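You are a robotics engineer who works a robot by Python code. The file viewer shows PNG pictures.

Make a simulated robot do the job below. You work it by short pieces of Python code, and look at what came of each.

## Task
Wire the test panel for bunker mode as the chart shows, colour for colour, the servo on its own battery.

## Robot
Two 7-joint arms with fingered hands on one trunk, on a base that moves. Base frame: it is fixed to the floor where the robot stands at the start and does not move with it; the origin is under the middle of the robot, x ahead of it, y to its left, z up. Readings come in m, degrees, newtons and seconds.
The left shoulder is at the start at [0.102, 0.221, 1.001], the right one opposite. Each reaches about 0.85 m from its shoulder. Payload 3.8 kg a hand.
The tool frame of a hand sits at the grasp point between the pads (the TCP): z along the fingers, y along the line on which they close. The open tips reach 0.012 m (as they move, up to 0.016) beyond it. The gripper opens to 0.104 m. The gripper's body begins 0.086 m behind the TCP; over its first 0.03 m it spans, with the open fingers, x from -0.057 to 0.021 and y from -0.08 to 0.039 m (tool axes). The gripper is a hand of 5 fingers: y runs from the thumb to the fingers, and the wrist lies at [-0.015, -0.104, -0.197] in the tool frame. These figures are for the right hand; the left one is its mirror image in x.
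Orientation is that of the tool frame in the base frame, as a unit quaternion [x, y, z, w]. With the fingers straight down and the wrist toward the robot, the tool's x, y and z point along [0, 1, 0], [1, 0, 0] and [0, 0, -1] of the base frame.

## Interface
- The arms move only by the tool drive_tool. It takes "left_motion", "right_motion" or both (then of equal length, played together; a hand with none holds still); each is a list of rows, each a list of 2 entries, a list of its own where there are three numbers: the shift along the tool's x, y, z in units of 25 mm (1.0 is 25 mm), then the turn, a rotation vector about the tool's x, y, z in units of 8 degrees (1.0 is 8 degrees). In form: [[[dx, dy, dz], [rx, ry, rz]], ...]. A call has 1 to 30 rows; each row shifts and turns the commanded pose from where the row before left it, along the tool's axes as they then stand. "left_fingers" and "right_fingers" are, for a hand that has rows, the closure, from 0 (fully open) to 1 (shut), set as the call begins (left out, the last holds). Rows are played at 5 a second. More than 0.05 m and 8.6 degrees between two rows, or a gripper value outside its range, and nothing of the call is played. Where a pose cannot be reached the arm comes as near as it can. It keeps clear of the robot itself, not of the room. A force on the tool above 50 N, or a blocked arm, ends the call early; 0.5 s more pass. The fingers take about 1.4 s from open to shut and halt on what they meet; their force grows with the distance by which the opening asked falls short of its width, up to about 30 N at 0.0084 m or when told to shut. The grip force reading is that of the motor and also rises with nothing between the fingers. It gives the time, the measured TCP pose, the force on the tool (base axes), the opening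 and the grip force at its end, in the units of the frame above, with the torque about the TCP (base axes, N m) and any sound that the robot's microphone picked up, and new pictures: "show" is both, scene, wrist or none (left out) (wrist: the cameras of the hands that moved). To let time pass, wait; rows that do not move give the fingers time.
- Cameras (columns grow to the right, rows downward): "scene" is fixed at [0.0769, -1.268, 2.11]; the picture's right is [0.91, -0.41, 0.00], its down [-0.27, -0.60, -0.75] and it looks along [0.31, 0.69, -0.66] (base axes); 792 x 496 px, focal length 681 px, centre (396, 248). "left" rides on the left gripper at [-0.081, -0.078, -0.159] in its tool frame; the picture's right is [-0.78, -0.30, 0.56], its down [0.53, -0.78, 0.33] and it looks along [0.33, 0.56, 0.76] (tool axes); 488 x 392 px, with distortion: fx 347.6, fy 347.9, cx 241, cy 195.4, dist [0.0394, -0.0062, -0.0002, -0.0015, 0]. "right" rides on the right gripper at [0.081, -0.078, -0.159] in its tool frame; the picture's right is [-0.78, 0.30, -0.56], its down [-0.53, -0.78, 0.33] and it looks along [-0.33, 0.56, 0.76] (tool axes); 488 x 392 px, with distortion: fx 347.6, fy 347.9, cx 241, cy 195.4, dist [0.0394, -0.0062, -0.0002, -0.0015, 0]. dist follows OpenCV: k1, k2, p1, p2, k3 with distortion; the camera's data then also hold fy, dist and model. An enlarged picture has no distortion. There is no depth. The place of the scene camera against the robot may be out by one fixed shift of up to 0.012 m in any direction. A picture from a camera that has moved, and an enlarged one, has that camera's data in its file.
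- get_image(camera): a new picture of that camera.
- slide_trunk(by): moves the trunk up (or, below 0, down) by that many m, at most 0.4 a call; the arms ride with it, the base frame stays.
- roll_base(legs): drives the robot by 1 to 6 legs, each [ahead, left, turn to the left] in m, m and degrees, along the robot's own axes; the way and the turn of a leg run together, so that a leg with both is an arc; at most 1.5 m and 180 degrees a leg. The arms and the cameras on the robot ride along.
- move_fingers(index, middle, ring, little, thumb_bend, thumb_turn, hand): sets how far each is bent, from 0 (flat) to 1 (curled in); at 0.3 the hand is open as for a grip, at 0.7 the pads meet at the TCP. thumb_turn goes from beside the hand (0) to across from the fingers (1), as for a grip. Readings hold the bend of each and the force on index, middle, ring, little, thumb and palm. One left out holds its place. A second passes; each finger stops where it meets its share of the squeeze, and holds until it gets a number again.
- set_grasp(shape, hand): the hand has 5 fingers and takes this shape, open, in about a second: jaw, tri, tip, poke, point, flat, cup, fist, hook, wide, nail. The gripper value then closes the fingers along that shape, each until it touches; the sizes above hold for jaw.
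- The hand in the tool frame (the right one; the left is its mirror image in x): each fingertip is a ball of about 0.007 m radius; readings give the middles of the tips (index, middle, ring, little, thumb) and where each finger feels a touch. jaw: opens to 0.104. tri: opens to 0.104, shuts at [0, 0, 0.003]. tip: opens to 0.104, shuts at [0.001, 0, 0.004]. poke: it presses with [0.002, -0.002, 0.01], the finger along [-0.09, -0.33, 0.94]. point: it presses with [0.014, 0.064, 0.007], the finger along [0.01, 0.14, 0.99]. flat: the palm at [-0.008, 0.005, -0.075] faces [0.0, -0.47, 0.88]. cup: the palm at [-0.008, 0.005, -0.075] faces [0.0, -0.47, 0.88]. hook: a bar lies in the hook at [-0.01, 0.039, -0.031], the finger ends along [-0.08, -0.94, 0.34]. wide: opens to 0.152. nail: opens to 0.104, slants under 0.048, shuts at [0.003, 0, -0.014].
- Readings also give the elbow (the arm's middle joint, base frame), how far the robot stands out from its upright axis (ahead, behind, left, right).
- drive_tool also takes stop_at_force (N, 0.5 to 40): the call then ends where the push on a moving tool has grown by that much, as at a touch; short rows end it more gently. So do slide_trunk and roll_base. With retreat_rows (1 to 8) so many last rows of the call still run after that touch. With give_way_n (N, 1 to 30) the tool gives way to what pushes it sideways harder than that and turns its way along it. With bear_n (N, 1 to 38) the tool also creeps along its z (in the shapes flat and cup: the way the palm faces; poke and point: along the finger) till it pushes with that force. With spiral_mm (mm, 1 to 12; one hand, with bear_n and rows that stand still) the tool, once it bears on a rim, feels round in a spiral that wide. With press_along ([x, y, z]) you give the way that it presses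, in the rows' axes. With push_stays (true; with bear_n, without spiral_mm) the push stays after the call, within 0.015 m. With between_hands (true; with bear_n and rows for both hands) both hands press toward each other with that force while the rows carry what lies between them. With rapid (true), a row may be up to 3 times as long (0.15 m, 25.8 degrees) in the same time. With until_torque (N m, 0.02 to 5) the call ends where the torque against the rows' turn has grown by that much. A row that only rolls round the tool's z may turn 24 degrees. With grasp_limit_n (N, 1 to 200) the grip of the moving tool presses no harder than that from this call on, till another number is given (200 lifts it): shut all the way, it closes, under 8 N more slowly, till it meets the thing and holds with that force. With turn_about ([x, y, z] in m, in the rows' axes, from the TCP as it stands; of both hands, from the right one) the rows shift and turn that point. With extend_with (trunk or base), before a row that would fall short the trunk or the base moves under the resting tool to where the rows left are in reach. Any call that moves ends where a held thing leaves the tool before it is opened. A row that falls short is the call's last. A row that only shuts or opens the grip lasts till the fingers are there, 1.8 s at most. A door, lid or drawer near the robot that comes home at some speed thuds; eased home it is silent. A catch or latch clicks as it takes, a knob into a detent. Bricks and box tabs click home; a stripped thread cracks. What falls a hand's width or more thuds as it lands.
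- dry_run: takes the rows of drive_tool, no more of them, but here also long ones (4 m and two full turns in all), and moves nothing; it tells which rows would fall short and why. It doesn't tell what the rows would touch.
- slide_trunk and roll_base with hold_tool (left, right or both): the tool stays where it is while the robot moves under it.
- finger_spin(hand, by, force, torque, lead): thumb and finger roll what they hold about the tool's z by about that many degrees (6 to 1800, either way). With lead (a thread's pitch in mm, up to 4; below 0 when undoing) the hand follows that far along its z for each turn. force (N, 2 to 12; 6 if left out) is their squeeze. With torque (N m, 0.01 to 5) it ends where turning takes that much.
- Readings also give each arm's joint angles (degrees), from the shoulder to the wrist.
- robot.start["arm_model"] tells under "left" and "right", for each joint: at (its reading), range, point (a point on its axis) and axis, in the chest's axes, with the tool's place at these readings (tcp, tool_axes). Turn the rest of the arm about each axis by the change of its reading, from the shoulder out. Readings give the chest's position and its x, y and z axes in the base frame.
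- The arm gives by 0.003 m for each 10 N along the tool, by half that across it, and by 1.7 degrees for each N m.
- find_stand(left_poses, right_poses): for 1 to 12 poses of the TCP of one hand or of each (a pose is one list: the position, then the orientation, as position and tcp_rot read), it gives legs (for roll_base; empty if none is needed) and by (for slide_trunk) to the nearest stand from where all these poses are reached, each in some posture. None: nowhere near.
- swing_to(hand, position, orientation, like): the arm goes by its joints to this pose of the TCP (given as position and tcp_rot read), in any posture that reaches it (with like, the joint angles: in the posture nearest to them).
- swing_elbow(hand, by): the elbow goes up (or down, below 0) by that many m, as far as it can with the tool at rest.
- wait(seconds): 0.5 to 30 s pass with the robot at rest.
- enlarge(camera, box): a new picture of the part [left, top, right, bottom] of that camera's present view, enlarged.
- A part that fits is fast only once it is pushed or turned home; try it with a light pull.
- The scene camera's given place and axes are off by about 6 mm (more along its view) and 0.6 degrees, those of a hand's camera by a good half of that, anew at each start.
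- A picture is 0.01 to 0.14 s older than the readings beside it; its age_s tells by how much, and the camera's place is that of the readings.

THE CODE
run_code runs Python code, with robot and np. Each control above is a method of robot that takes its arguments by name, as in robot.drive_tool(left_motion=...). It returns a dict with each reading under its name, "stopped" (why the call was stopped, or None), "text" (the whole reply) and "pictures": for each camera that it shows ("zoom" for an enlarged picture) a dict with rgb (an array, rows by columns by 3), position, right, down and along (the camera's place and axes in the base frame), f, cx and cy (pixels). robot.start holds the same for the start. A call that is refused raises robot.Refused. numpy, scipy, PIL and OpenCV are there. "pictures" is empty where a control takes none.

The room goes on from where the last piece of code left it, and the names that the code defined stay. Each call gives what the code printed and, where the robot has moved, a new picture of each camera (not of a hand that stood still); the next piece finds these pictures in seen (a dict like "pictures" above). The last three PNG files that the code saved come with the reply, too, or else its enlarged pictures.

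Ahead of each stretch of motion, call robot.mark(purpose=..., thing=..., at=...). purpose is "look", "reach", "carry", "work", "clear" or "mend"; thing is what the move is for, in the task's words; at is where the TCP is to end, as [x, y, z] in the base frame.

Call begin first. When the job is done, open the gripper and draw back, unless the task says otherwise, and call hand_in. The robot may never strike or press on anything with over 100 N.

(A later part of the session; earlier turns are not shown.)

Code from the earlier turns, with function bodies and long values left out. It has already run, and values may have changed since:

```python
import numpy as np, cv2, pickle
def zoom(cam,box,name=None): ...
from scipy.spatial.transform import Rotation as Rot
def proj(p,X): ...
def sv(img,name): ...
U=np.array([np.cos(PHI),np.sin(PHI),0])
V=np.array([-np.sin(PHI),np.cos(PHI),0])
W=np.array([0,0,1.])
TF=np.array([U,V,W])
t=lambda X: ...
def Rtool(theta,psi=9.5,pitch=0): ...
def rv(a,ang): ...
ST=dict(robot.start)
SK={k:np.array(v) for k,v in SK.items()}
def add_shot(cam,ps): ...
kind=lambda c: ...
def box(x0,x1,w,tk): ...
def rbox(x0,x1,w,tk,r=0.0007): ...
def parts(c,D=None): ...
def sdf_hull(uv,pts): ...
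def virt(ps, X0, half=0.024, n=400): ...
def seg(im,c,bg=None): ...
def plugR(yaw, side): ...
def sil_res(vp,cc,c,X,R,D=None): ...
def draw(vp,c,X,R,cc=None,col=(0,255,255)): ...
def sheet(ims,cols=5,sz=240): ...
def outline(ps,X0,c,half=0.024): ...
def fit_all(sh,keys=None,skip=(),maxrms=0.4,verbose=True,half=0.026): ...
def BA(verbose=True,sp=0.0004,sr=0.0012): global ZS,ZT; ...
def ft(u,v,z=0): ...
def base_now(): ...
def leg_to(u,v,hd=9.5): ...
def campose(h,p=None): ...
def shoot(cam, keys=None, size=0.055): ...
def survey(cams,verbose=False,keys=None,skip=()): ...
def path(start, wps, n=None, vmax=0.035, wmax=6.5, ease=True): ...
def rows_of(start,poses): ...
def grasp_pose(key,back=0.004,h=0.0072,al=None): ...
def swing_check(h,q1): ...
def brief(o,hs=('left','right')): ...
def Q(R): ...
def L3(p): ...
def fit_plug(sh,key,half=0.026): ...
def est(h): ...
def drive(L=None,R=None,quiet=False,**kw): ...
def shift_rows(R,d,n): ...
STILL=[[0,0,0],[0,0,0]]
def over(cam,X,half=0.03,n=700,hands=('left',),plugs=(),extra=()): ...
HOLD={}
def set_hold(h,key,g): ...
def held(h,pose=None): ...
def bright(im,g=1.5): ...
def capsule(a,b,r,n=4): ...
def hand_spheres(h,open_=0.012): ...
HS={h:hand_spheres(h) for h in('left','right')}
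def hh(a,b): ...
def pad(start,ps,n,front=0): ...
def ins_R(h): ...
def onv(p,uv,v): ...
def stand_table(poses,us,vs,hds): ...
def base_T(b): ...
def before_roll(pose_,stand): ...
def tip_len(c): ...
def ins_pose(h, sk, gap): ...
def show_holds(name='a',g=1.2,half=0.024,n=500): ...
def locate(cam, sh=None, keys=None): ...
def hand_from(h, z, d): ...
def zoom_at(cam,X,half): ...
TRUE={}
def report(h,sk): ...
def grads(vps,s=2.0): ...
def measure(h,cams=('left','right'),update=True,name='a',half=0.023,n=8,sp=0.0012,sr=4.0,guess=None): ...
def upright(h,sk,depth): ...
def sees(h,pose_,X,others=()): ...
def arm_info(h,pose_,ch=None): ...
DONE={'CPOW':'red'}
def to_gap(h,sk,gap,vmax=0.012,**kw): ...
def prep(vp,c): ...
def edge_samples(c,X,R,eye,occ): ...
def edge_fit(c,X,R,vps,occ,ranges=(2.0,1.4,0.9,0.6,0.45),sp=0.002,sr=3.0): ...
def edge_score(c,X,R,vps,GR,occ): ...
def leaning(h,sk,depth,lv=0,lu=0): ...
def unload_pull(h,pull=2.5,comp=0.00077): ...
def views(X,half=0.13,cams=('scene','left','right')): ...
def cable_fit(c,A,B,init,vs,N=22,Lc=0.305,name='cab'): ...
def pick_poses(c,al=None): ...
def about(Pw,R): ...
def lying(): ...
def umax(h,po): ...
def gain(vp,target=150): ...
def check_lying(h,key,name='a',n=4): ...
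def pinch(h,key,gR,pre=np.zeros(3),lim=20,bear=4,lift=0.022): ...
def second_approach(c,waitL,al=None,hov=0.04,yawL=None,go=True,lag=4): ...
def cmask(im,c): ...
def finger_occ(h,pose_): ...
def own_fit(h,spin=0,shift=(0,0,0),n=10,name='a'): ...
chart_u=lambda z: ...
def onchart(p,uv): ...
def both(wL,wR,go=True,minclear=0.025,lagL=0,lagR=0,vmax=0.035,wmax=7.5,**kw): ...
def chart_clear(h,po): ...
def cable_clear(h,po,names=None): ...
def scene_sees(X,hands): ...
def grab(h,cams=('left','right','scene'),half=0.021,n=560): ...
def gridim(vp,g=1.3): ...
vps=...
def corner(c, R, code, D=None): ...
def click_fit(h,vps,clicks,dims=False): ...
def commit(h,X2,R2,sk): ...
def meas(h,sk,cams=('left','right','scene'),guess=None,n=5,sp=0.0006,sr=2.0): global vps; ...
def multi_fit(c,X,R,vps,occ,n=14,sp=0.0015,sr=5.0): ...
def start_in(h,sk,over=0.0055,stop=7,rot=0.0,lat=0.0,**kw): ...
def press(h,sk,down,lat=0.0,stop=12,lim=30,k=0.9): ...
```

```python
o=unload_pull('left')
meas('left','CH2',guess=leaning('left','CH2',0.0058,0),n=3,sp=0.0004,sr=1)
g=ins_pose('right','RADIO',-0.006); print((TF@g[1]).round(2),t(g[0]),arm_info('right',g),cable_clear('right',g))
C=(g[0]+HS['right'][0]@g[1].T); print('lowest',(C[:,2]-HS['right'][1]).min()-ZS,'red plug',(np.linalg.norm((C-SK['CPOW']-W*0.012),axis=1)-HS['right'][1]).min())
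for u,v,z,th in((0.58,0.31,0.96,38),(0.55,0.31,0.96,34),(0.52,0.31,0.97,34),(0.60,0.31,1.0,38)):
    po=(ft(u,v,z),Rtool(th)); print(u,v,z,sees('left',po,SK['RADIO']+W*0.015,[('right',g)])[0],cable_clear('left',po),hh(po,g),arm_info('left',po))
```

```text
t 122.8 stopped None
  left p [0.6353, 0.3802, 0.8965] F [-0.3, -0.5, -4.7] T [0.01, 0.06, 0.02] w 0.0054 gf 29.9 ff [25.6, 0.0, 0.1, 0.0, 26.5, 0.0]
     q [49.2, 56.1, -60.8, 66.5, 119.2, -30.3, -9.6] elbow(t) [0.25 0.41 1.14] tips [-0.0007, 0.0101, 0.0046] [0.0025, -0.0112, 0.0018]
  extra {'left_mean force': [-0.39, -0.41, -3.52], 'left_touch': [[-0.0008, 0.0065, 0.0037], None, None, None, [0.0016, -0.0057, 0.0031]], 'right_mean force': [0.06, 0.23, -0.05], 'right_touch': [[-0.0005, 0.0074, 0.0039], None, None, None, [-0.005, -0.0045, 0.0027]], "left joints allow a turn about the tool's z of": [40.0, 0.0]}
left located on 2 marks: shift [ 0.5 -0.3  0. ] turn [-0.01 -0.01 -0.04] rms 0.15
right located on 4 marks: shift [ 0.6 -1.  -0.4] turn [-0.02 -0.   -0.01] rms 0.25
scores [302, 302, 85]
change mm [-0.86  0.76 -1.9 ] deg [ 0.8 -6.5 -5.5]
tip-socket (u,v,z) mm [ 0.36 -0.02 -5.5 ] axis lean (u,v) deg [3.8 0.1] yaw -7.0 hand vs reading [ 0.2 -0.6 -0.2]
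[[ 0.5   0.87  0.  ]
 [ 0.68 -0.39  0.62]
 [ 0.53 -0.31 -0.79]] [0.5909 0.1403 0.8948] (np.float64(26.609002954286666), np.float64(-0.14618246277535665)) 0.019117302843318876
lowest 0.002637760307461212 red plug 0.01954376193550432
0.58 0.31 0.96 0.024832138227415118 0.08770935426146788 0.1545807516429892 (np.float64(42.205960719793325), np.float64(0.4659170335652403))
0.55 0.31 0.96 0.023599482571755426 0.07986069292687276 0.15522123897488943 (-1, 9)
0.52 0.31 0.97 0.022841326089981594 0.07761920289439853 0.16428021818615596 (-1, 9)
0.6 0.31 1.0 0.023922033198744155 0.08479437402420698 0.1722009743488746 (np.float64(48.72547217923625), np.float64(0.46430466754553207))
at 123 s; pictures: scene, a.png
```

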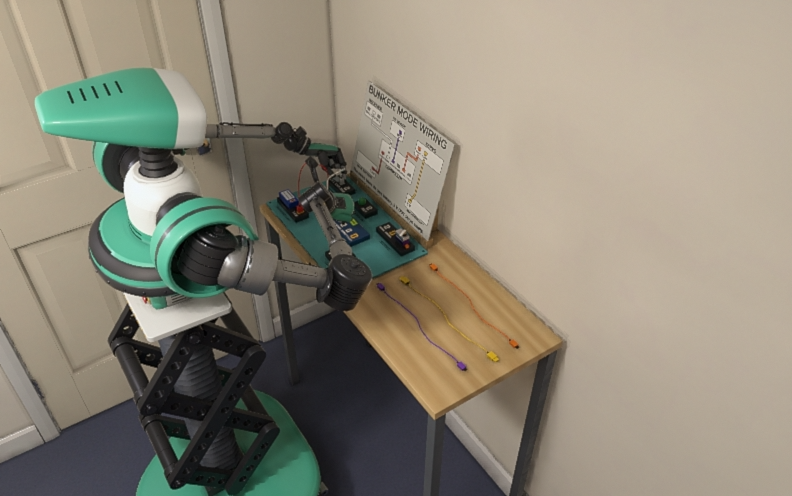

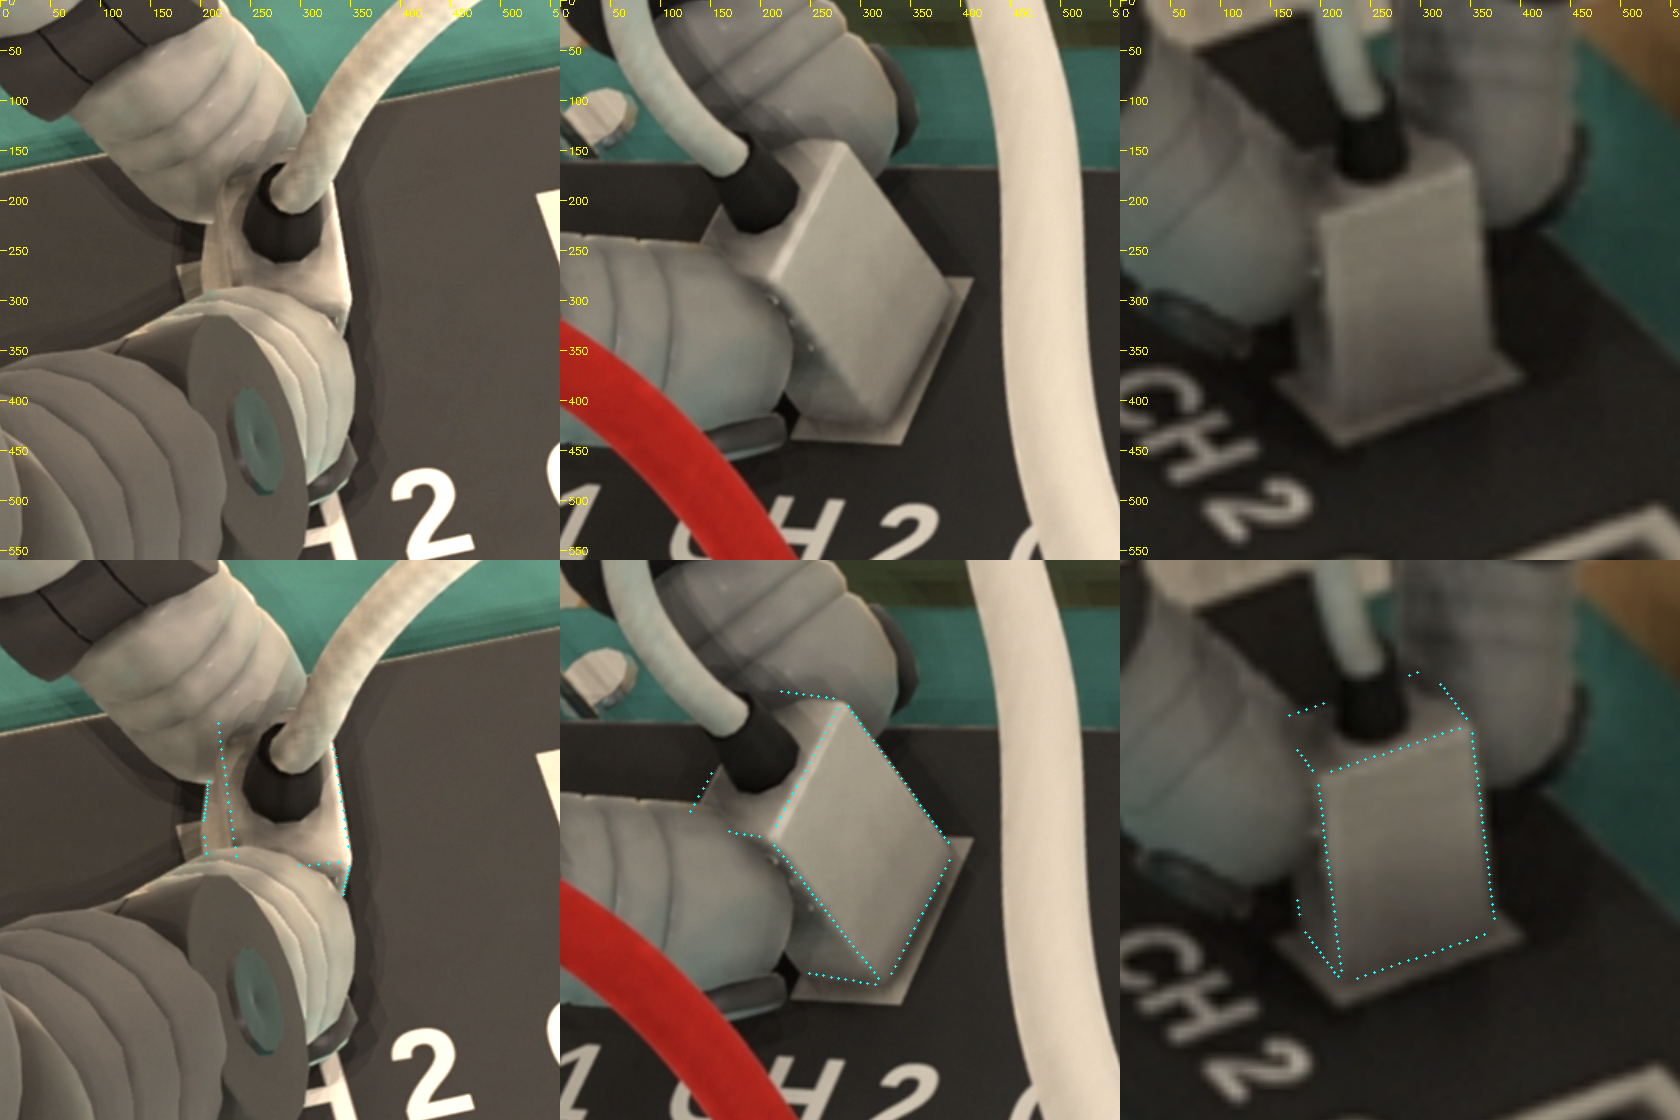

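```python
DONE['CH2']='white'; del HOLD['left']
restL=(ft(0.595,0.31,0.975),Rtool(38))
robot.mark(purpose='clear',thing='white plug in receiver CH 2',at=L3(restL[0]))
o=drive(L=[STILL]*2,left_fingers=0.73)
sL=est('left'); g=ins_pose('right','RADIO',0.018)
robot.mark(purpose='carry',thing='white plug to controller RADIO',at=L3(ins_pose('right','RADIO',-0.006)[0]))
o=both([(sL[0]-sL[1][:,2]*0.03-U*0.002,sL[1]),(ft(0.675,0.305,0.955),Rtool(38)),restL],[g],lagR=2,vmax=0.025)
vps=grab('right',('left','right')); c,X,R=held('right',TRUE['right'])
sv(np.vstack([np.hstack([gridim(v) for v in vps]),np.hstack([bright(draw(v,c,X,R),1.3) for v in vps])]),'a')
```

```text
t 125.2 stopped None
  left p [0.6332, 0.3795, 0.8955] F [-7.8, -1.9, -0.4] T [0.01, -0.07, 0.32] w 0.0263 gf 0.1 ff [0.0, 0.0, 7.6, 0.0, 0.0, 0.0]
     q [48.9, 56.4, -60.9, 67.1, 119.1, -29.6, -9.2] elbow(t) [0.25 0.41 1.13] tips [0.0003, 0.0223, 0.0046] [0.0007, -0.022, 0.0027]
  extra {'left_mean force': [-2.3, -0.59, -0.61], 'left_touch': [None, None, [0.0289, 0.0319, -0.0339], None, None], 'right_mean force': [0.2, -0.01, -0.07], 'right_touch': [[0.0003, 0.0075, 0.0039], None, None, None, [-0.0051, -0.0046, 0.0027]], "left joints allow a turn about the tool's z of": [40.0, -10.0]}
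9 rows; hands clear 0.151; apart 0.179..0.241; chart 0.029 0.127; every row is in reach
t 127.5 stopped None
  left p [0.5381, 0.4059, 0.9767] F [-0.3, -0.5, 0.3] T [0.0, 0.02, -0.02] w 0.0262 gf 0.0 ff [0.0, 0.0, 0.0, 0.0, 0.1, 0.0]
     q [45.8, 79.1, -57.2, 88.7, 123.7, -37.4, -3.5] elbow(t) [0.17 0.46 1.21] tips [0.0003, 0.0223, 0.0046] [0.0007, -0.022, 0.0027]
  right p [0.56, 0.2377, 0.9173] F [-0.4, -0.2, -0.6] T [-0.01, -0.03, 0.01] w 0.0048 gf 9.3 ff [8.6, 0.0, 0.0, 0.0, 8.5, 0.0]
     q [62.1, 3.2, -79.5, 77.5, 31.7, -66.7, 117.3] elbow(t) [ 0.36 -0.25  1.11] tips [0.0026, 0.0103, 0.0051] [-0.0075, -0.01, 0.0013]
  extra {'right_touch': [[0.0014, 0.0064, 0.0036], None, None, None, [-0.0055, -0.0052, 0.0023]], "left joints allow a turn about the tool's z of": [80.0, -150.0], "right joints allow a turn about the tool's z of": [60.0, -140.0]}
left located on 2 marks: shift [ 0.1 -0.4 -0.7] turn [ 0.02  0.01 -0.05] rms 0.2
right located on 5 marks: shift [ 0.3 -1.5 -1.4] turn [ 0.   -0.09  0.11] rms 0.33
at 128 s; pictures: scene, right, left, a.png
```

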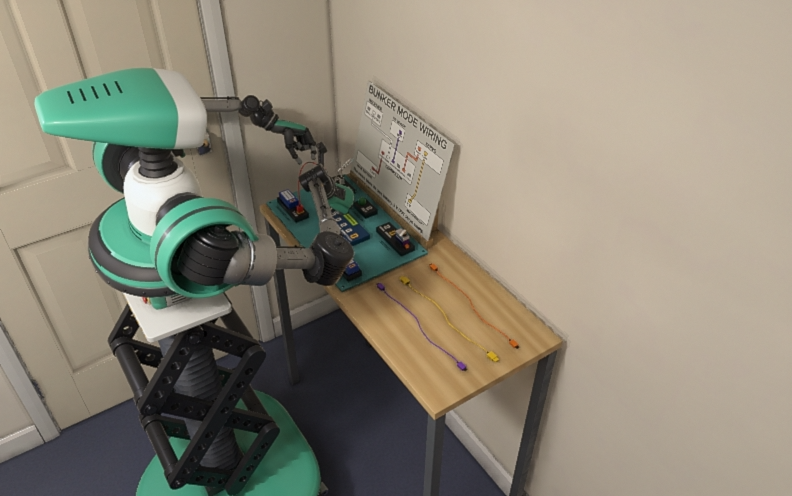

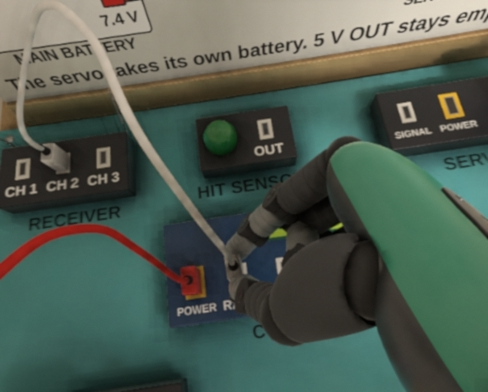

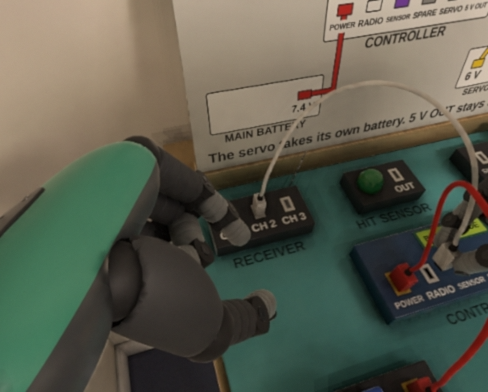

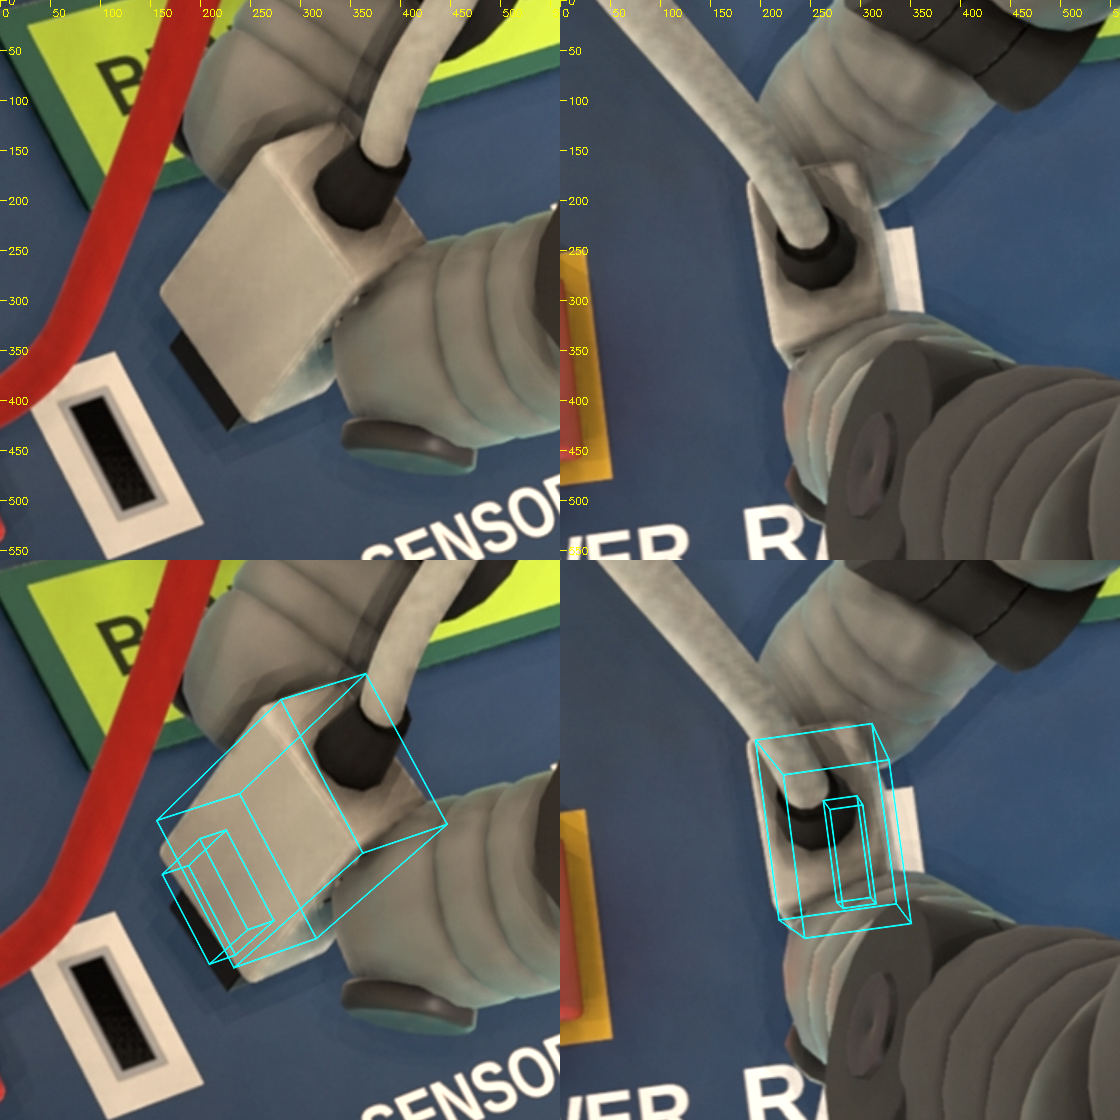

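```python
X2,R2,D=click_fit('right',vps,[{'T++':(265,143),'T-+':(357,289),'B++':(159,291),'B-+':(248,423),'T+-':(345,121),'N++':(170,345),'N-+':(227,432)},{'T++':(187,183),'T-+':(217,347),'T+-':(283,160)}])
commit('right',X2,R2,'RADIO')
X3,R3,ims,e=edge_fit('white',X2,R2,vps,finger_occ('right',TRUE['right']),ranges=(0.5,0.4,0.3),sp=0.001,sr=2); commit('right',X3,R3,'RADIO'); sv(np.hstack(ims),'a')
g=ins_pose('right','RADIO',-0.006); print((TF@g[1]).round(2),t(g[0]),arm_info('right',g),cable_clear('right',g))
C=(g[0]+HS['right'][0]@g[1].T); k=(C[:,2]-HS['right'][1]).argsort()[:4]; print('lowest',(C[:,2]-HS['right'][1])[k]-ZS,C[k]@TF.T)
zoom('scene',[315,155,375,205],'s')
```

```text
click rms mm 0.29 
tip-socket (u,v,z) mm [-1.33  0.13 16.48] axis lean (u,v) deg [-6.3 -1.3] yaw 2.3 hand vs reading [ 0.3 -1.8 -1. ]
tip-socket (u,v,z) mm [-1.45  0.11 16.33] axis lean (u,v) deg [-7.1 -1.5] yaw 3.1 hand vs reading [ 0.3 -1.8 -1. ]
[[ 0.47  0.87  0.14]
 [ 0.64 -0.44  0.63]
 [ 0.61 -0.21 -0.77]] [0.5901 0.1395 0.8956] (np.float64(27.530695244804008), np.float64(-0.14649120287080003)) 0.01956050990327851
lowest [0.0049 0.0097 0.01   0.0107] [[0.602  0.1362 0.8899]
 [0.5804 0.0794 0.8957]
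 [0.5791 0.1471 0.896 ]
 [0.597  0.0914 0.8966]]
at 128 s; pictures: a.png, s.png
```

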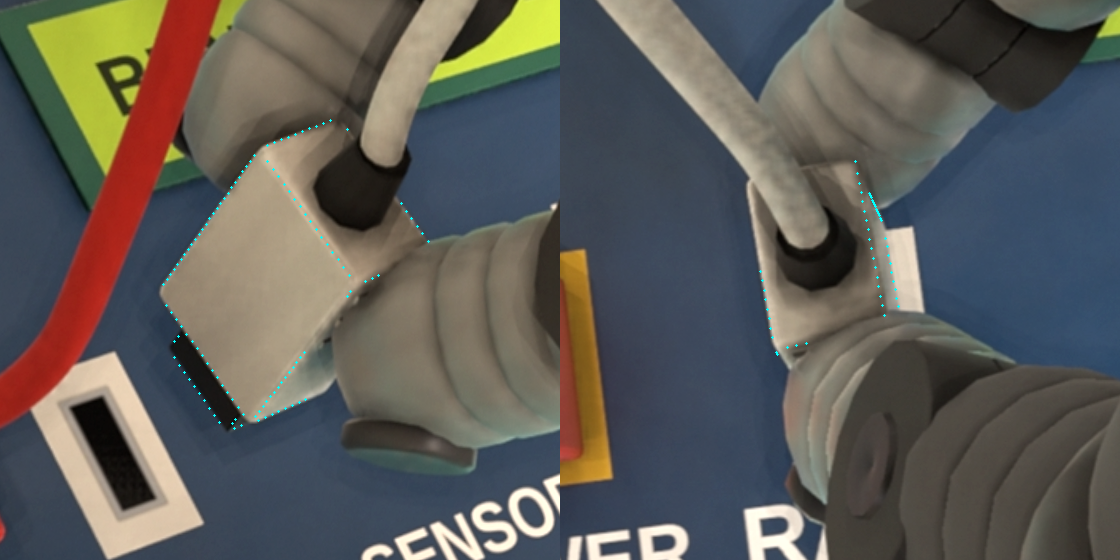

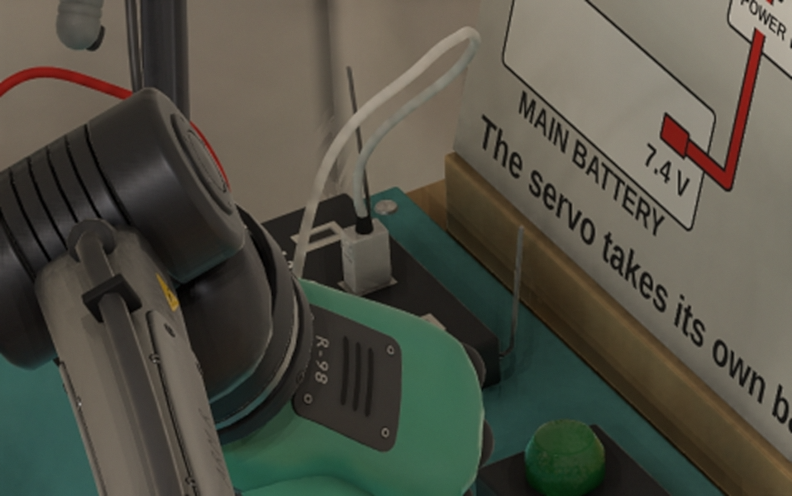

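```python
o=to_gap('right','RADIO',0.0015,vmax=0.008)
meas('right','RADIO',cams=('left','right')); print([proj(v,SK['RADIO'])[0].round(0) for v in vps])
```

```text
t 128.8 stopped None
  right p [0.5587, 0.2367, 0.9022] F [0.2, 0.4, -0.5] T [0.0, -0.02, 0.01] w 0.0048 gf 9.7 ff [8.7, 0.0, 0.0, 0.0, 8.8, 0.0]
     q [59.7, 4.7, -83.6, 80.9, 19.7, -64.6, 127.6] elbow(t) [ 0.35 -0.26  1.09] tips [0.0026, 0.0103, 0.0051] [-0.0075, -0.01, 0.0013]
  extra {'right_touch': [[-0.0001, 0.0072, 0.0036], None, None, None, [-0.0049, -0.0052, 0.0019]], "right joints allow a turn about the tool's z of": [80.0, -150.0]}
left located on 3 marks: shift [ 0.1 -0.1 -0.4] turn [ 0.02 -0.04 -0.11] rms 0.6
right located on 4 marks: shift [-0.3 -1.8 -0.6] turn [ 0.01 -0.02  0.02] rms 0.26
scores [212, 212, 211, 154, 115]
change mm [-0.06  0.03 -0.33] deg [ 0.   0.1 -0.9]
tip-socket (u,v,z) mm [-0.24 -0.04  1.42] axis lean (u,v) deg [-0.1  0.3] yaw -0.7 hand vs reading [-0.3 -1.9 -0.1]
[array([188., 359.]), array([301., 319.])]
at 129 s; pictures: scene, right, a.png
```

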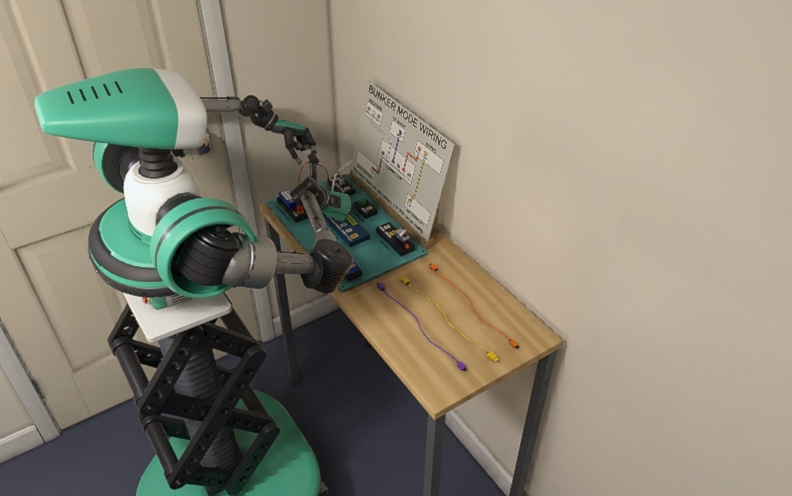

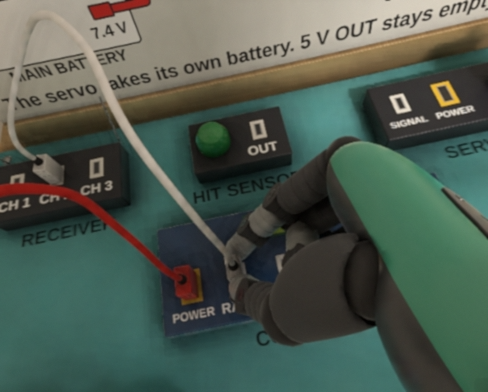

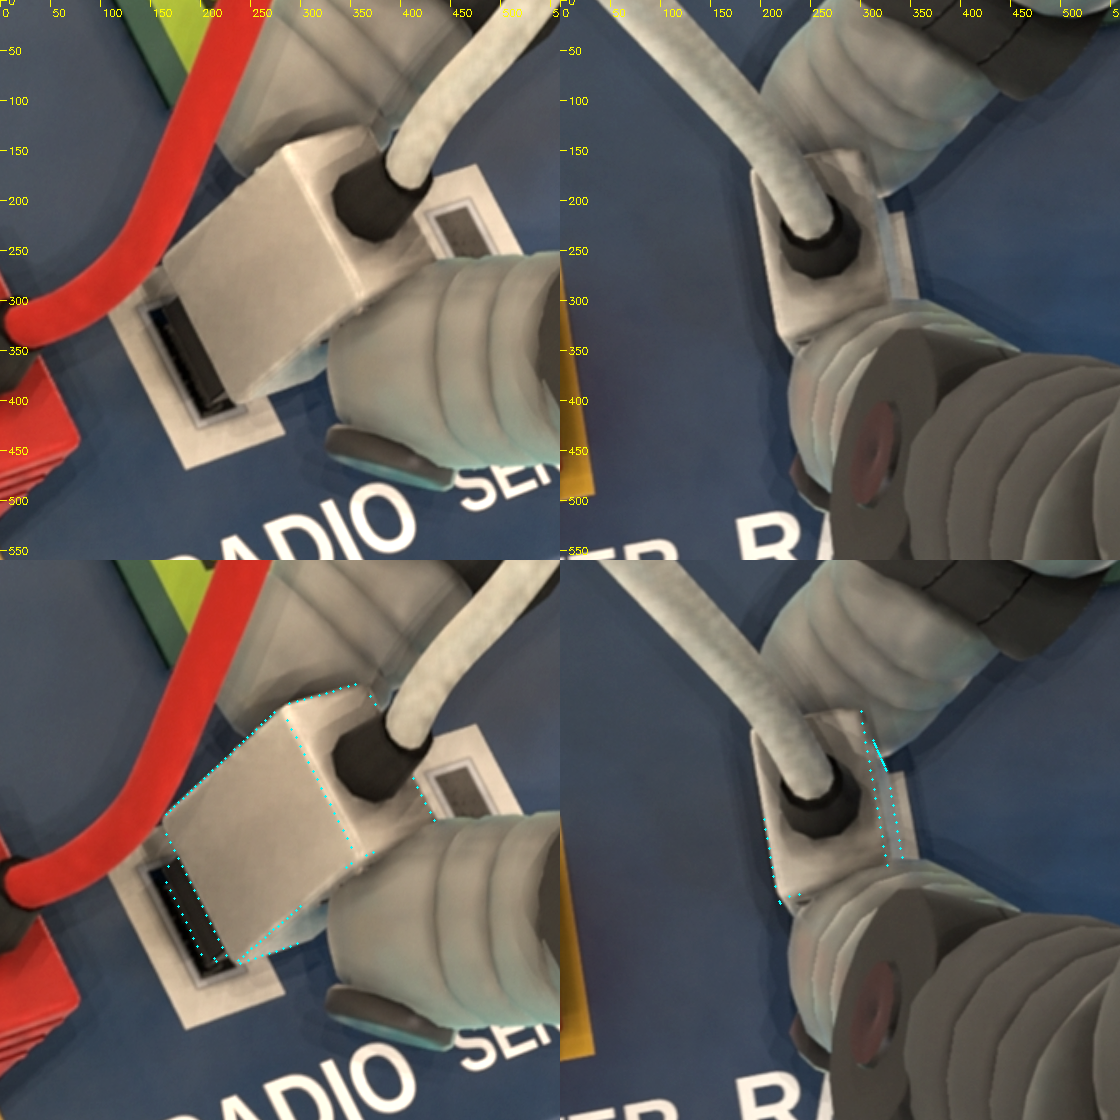

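```python
robot.mark(purpose='work',thing='white plug into controller RADIO',at=L3(ins_pose('right','RADIO',-0.006)[0]))
o=start_in('right','RADIO',lat=-0.05,grasp_limit_n=17)
meas('right','RADIO',cams=('left','right'),guess=leaning('right','RADIO',0.0013,0),n=8,sp=0.0008,sr=3)
```

```text
t 131.0 stopped None
  right p [0.558, 0.235, 0.899] F [-1.5, -0.8, 3.8] T [-0.01, -0.01, -0.06] w 0.0071 gf 16.7 ff [14.8, 0.1, 0.1, 0.1, 15.4, 0.0]
     q [59.3, 4.5, -83.6, 80.3, 19.6, -64.3, 127.3] elbow(t) [ 0.35 -0.26  1.09] tips [0.0039, 0.0073, 0.004] [-0.0088, -0.01, 0.0007]
  extra {'right_touch': [[0.0012, 0.0051, 0.0028], None, None, None, [-0.0067, -0.0055, 0.0018]], "right joints allow a turn about the tool's z of": [80.0, -150.0]}
left located on 3 marks: shift [ 0.  -0.2 -0.5] turn [ 0.02 -0.03 -0.09] rms 0.39
right located on 4 marks: shift [ 0.5 -1.1 -0.5] turn [-0.01 -0.03  0.15] rms 0.25
scores [113, 110, 97, 50, 39, 37, 27, 14]
change mm [-1.08  0.11  2.27] deg [ 5.   0.7 -2.1]
tip-socket (u,v,z) mm [-1.5   0.53 -0.09] axis lean (u,v) deg [-0.8  5.2] yaw -2.8 hand vs reading [ 0.6 -1.3 -0.2]
at 131 s; pictures: scene, right, a.png
```

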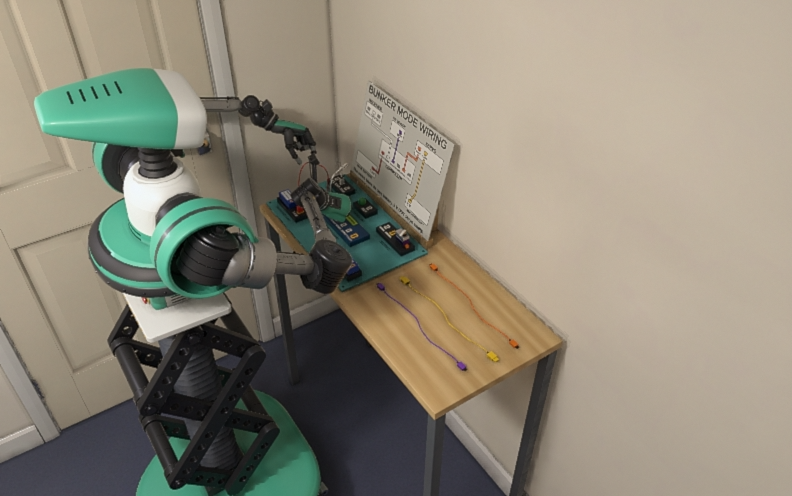

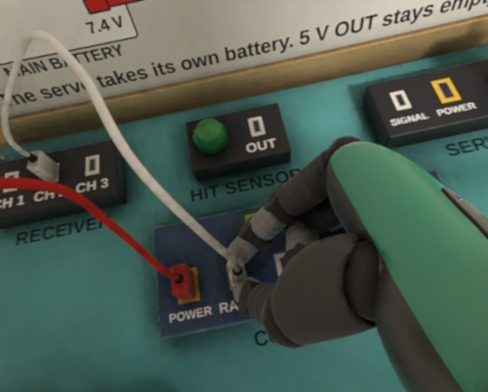

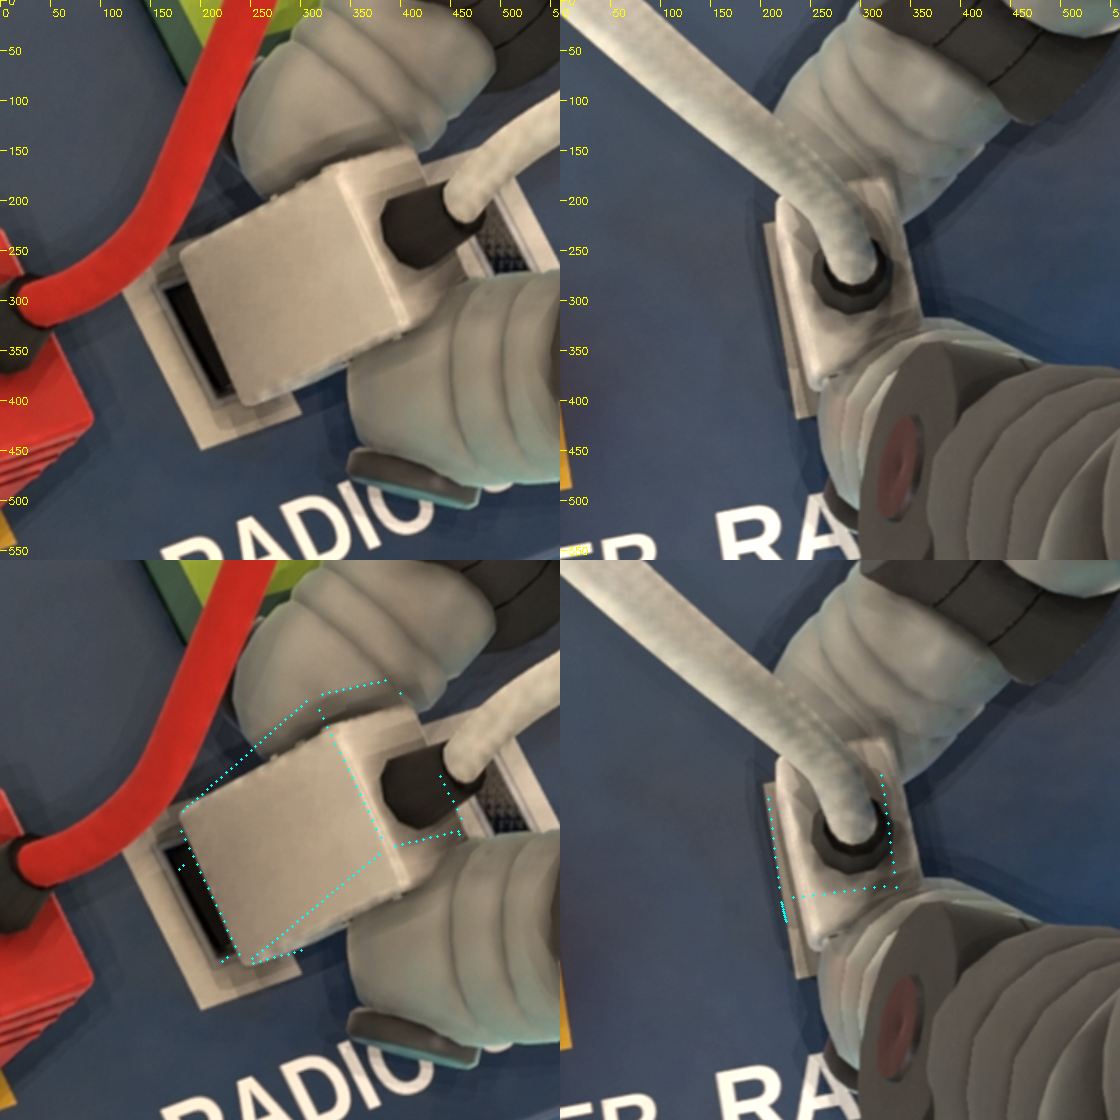

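```python
X2,R2,D=click_fit('right',vps,[{'T++':(337,163),'T-+':(405,338),'B++':(179,245),'B-+':(244,408),'T+-':(415,143)},{'T++':(216,200),'T-+':(252,390),'T+-':(332,176)}])
commit('right',X2,R2,'RADIO')
X3,R3,ims,e=edge_fit('white',X2,R2,vps,finger_occ('right',TRUE['right']),ranges=(0.5,0.4,0.3),sp=0.001,sr=2); commit('right',X3,R3,'RADIO'); sv(np.hstack(ims),'a')
p,R=TRUE['right']
for i in(0,4): print('tip centre in plug frame',R3.T@(p+R@np.array(ST['right_fingertips'][i])-X3)*1e3)
print((TF@R3).round(2))
```

```text
click rms mm 0.34 
tip-socket (u,v,z) mm [ 0.44 -0.36 -0.84] axis lean (u,v) deg [8.8 5.7] yaw 0.5 hand vs reading [ 0.6 -1.3 -0.2]
tip-socket (u,v,z) mm [-0.17  0.02 -0.91] axis lean (u,v) deg [7.  5.7] yaw -0.2 hand vs reading [ 0.6 -1.3 -0.2]
tip centre in plug frame [-3.6348 13.9829  1.4288]
tip centre in plug frame [-4.96   -7.5272  4.0798]
[[ 0.12  0.99  0.01]
 [ 0.1  -0.   -0.99]
 [-0.99  0.12 -0.1 ]]
at 131 s; pictures: a.png
```

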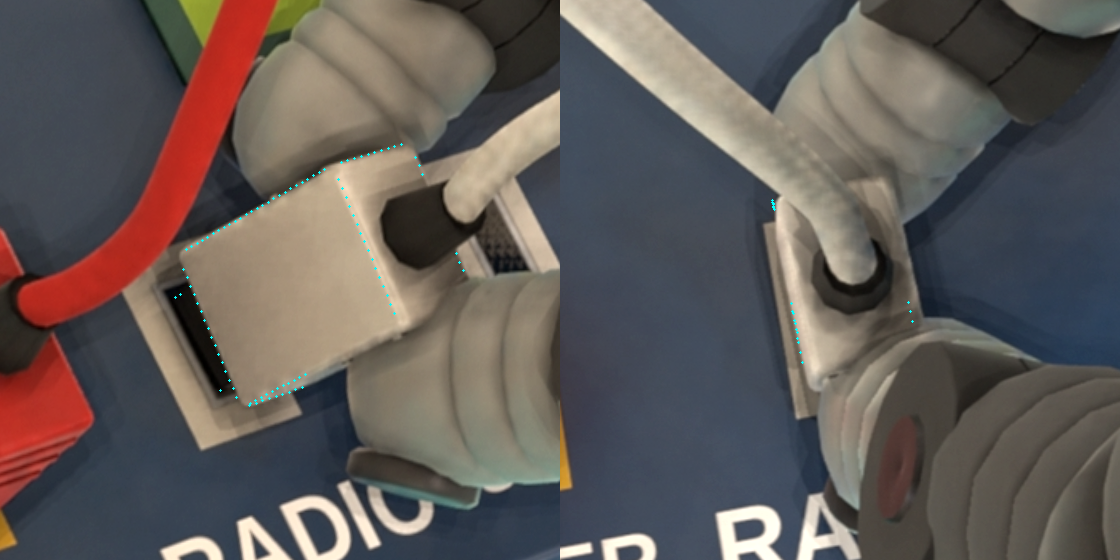

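```python
c,X,Rp=held('right',TRUE['right']); tip=X+Rp[:,0]*tip_len(c); p,R=TRUE['right']
Rr=rv(V,np.radians(6.0))@rv(U,np.radians(-2.5)); print('axis after',t(Rr@Rp[:,0]))
g=(tip+Rr@(p-tip)+V*0.0012+U*0.0004,Rr@R)
ps=path(TRUE['right'],[g],n=4,ease=False)+path(g,[(g[0]-W*0.004,g[1])],n=4,ease=False)
o=drive(R=rows_of(TRUE['right'],ps),stop_at_force=8)
meas('right','RADIO',cams=('left','right'),guess=leaning('right','RADIO',0.002,0),n=10,sp=0.0008,sr=4)
```

```text
axis after [ 0.0173  0.0568 -0.9982]
t 133.3 stopped None
  right p [0.5609, 0.2379, 0.8961] F [-2.4, -3.4, 7.7] T [-0.02, 0.08, -0.02] w 0.0045 gf 17.3 ff [13.6, 0.0, 0.0, 0.0, 17.2, 0.0]
     q [60.8, 1.3, -81.3, 74.5, 27.9, -66.6, 121.2] elbow(t) [ 0.36 -0.24  1.1 ] tips [0.004, 0.0055, 0.0037] [-0.0109, -0.0111, 0.0022]
  extra {'right_touch': [[0.0013, 0.0025, 0.0021], None, None, None, [-0.0075, -0.0072, 0.0021]], "right joints allow a turn about the tool's z of": [60.0, -140.0]}
left located on 3 marks: shift [ 0.1 -0.3 -0.7] turn [ 0.03 -0.01 -0.07] rms 0.32
right located on 4 marks: shift [-0.5 -0.8 -0.2] turn [ 0.01 -0.05  0.11] rms 0.21
scores [232, 229, 225, 216, 213, 168, 145, 127, 85, 62]
change mm [0.5  1.18 1.92] deg [-7.9 -1.3  4.6]
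tip-socket (u,v,z) mm [-0.07 -0.23 -2.99] axis lean (u,v) deg [ 2.  -4.5] yaw 4.6 hand vs reading [-0.6 -1.3 -0.4]
at 133 s; pictures: scene, right, a.png
```

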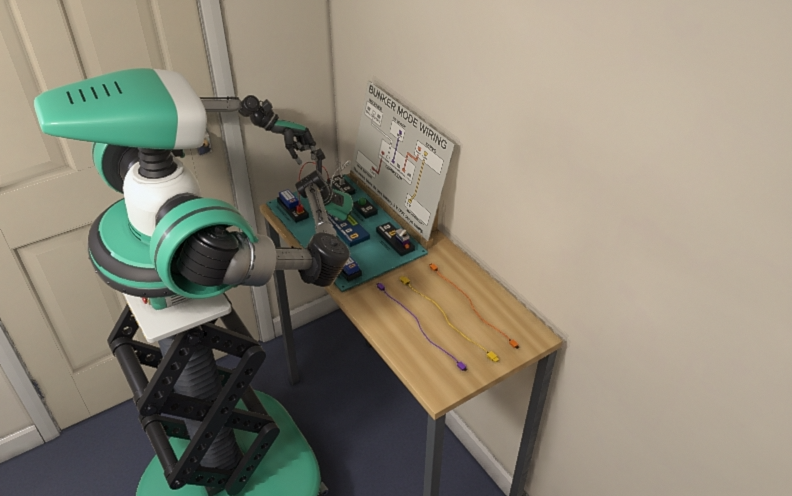

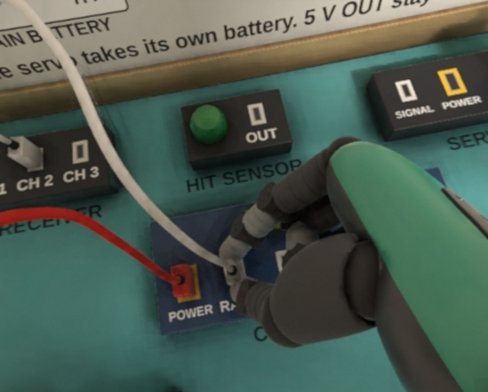

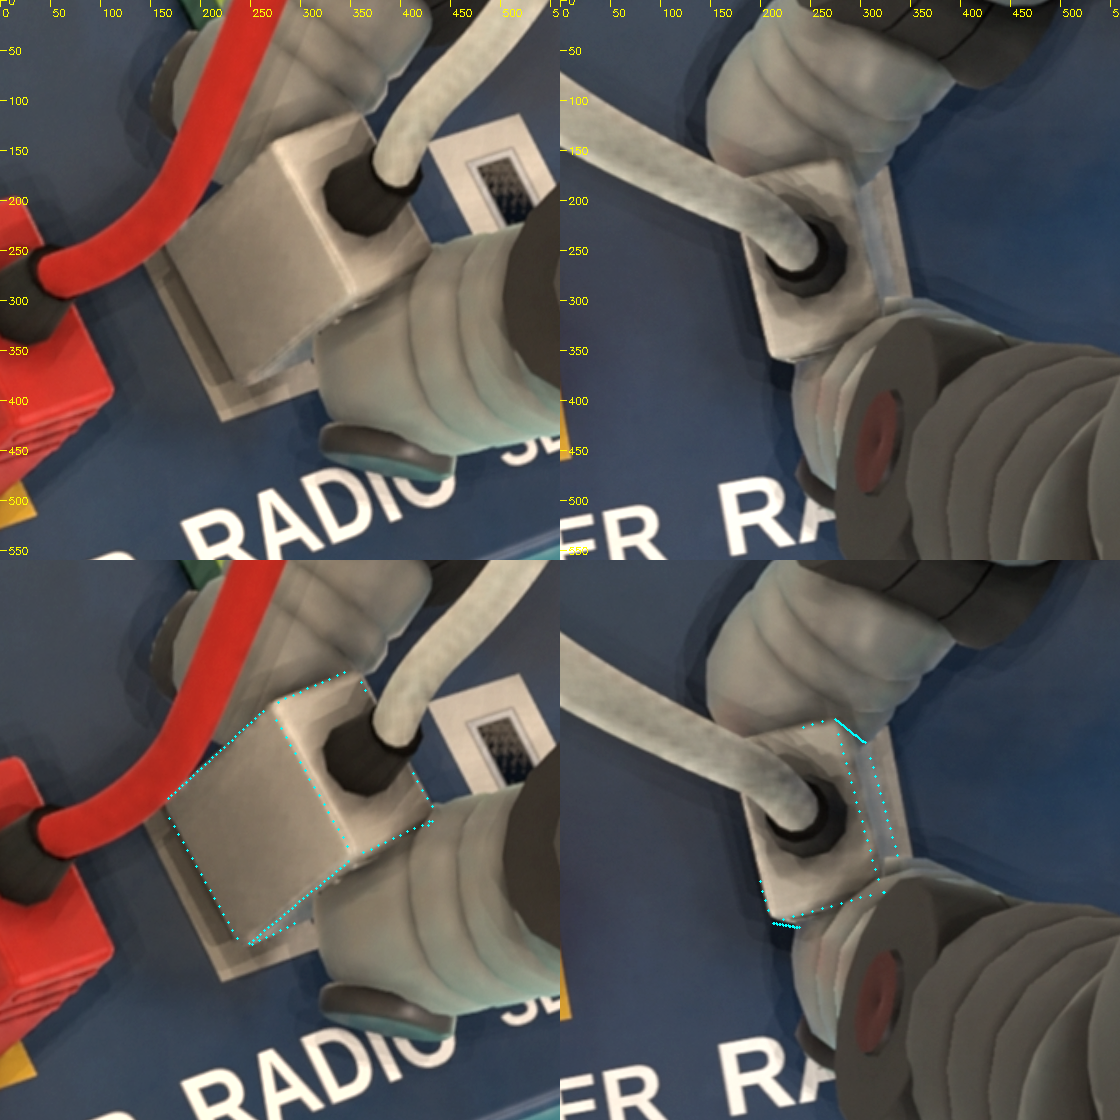

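```python
o=press('right','RADIO',0.008,lat=-0.1,stop=9,lim=20,k=0.8)
meas('right','RADIO',cams=('left','right'),guess=leaning('right','RADIO',0.0055,0),n=10,sp=0.0008,sr=3)
```

```text
t 135.5 stopped stopped in row 8 (right hand): the force on the tool changed by as much as was asked; the commanded pose now lies on the row's line, as far along as the tool got
  right p [0.561, 0.2375, 0.8939] F [-1.1, 1.1, 2.5] T [0.02, 0.0, 0.0] w 0.0049 gf 20.1 ff [21.2, 0.1, 0.1, 0.1, 22.0, 0.1]
     q [60.3, 1.6, -81.1, 74.6, 27.4, -66.0, 121.1] elbow(t) [ 0.36 -0.24  1.1 ] tips [0.0022, 0.0069, 0.0018] [-0.0101, -0.0099, 0.0008]
  extra {'right_touch': [[0.0001, 0.0037, 0.0028], None, None, None, [-0.007, -0.0067, 0.0015]], "right joints allow a turn about the tool's z of": [60.0, -140.0], 'heard': 'snap', 'stopped in row 8 (right hand)': "the force on the tool changed by as much as was asked; the commanded pose now lies on the row's line, as far along as the tool got"}
left located on 3 marks: shift [ 0.1 -0.2 -0.6] turn [ 0.02 -0.03 -0.09] rms 0.52
right located on 4 marks: shift [ 0.1 -1.1 -1.3] turn [ 0.01 -0.04  0.06] rms 0.14
scores [218, 217, 217, 216, 216, 216, 192, 167, 160, 129]
change mm [-0.76 -1.89 -1.01] deg [ 2.   2.6 -1.6]
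tip-socket (u,v,z) mm [-0.01 -1.29 -5.83] axis lean (u,v) deg [-0.3 -2.1] yaw 3.1 hand vs reading [ 0.3 -1.3 -1.1]
at 135 s; pictures: scene, a.png
```

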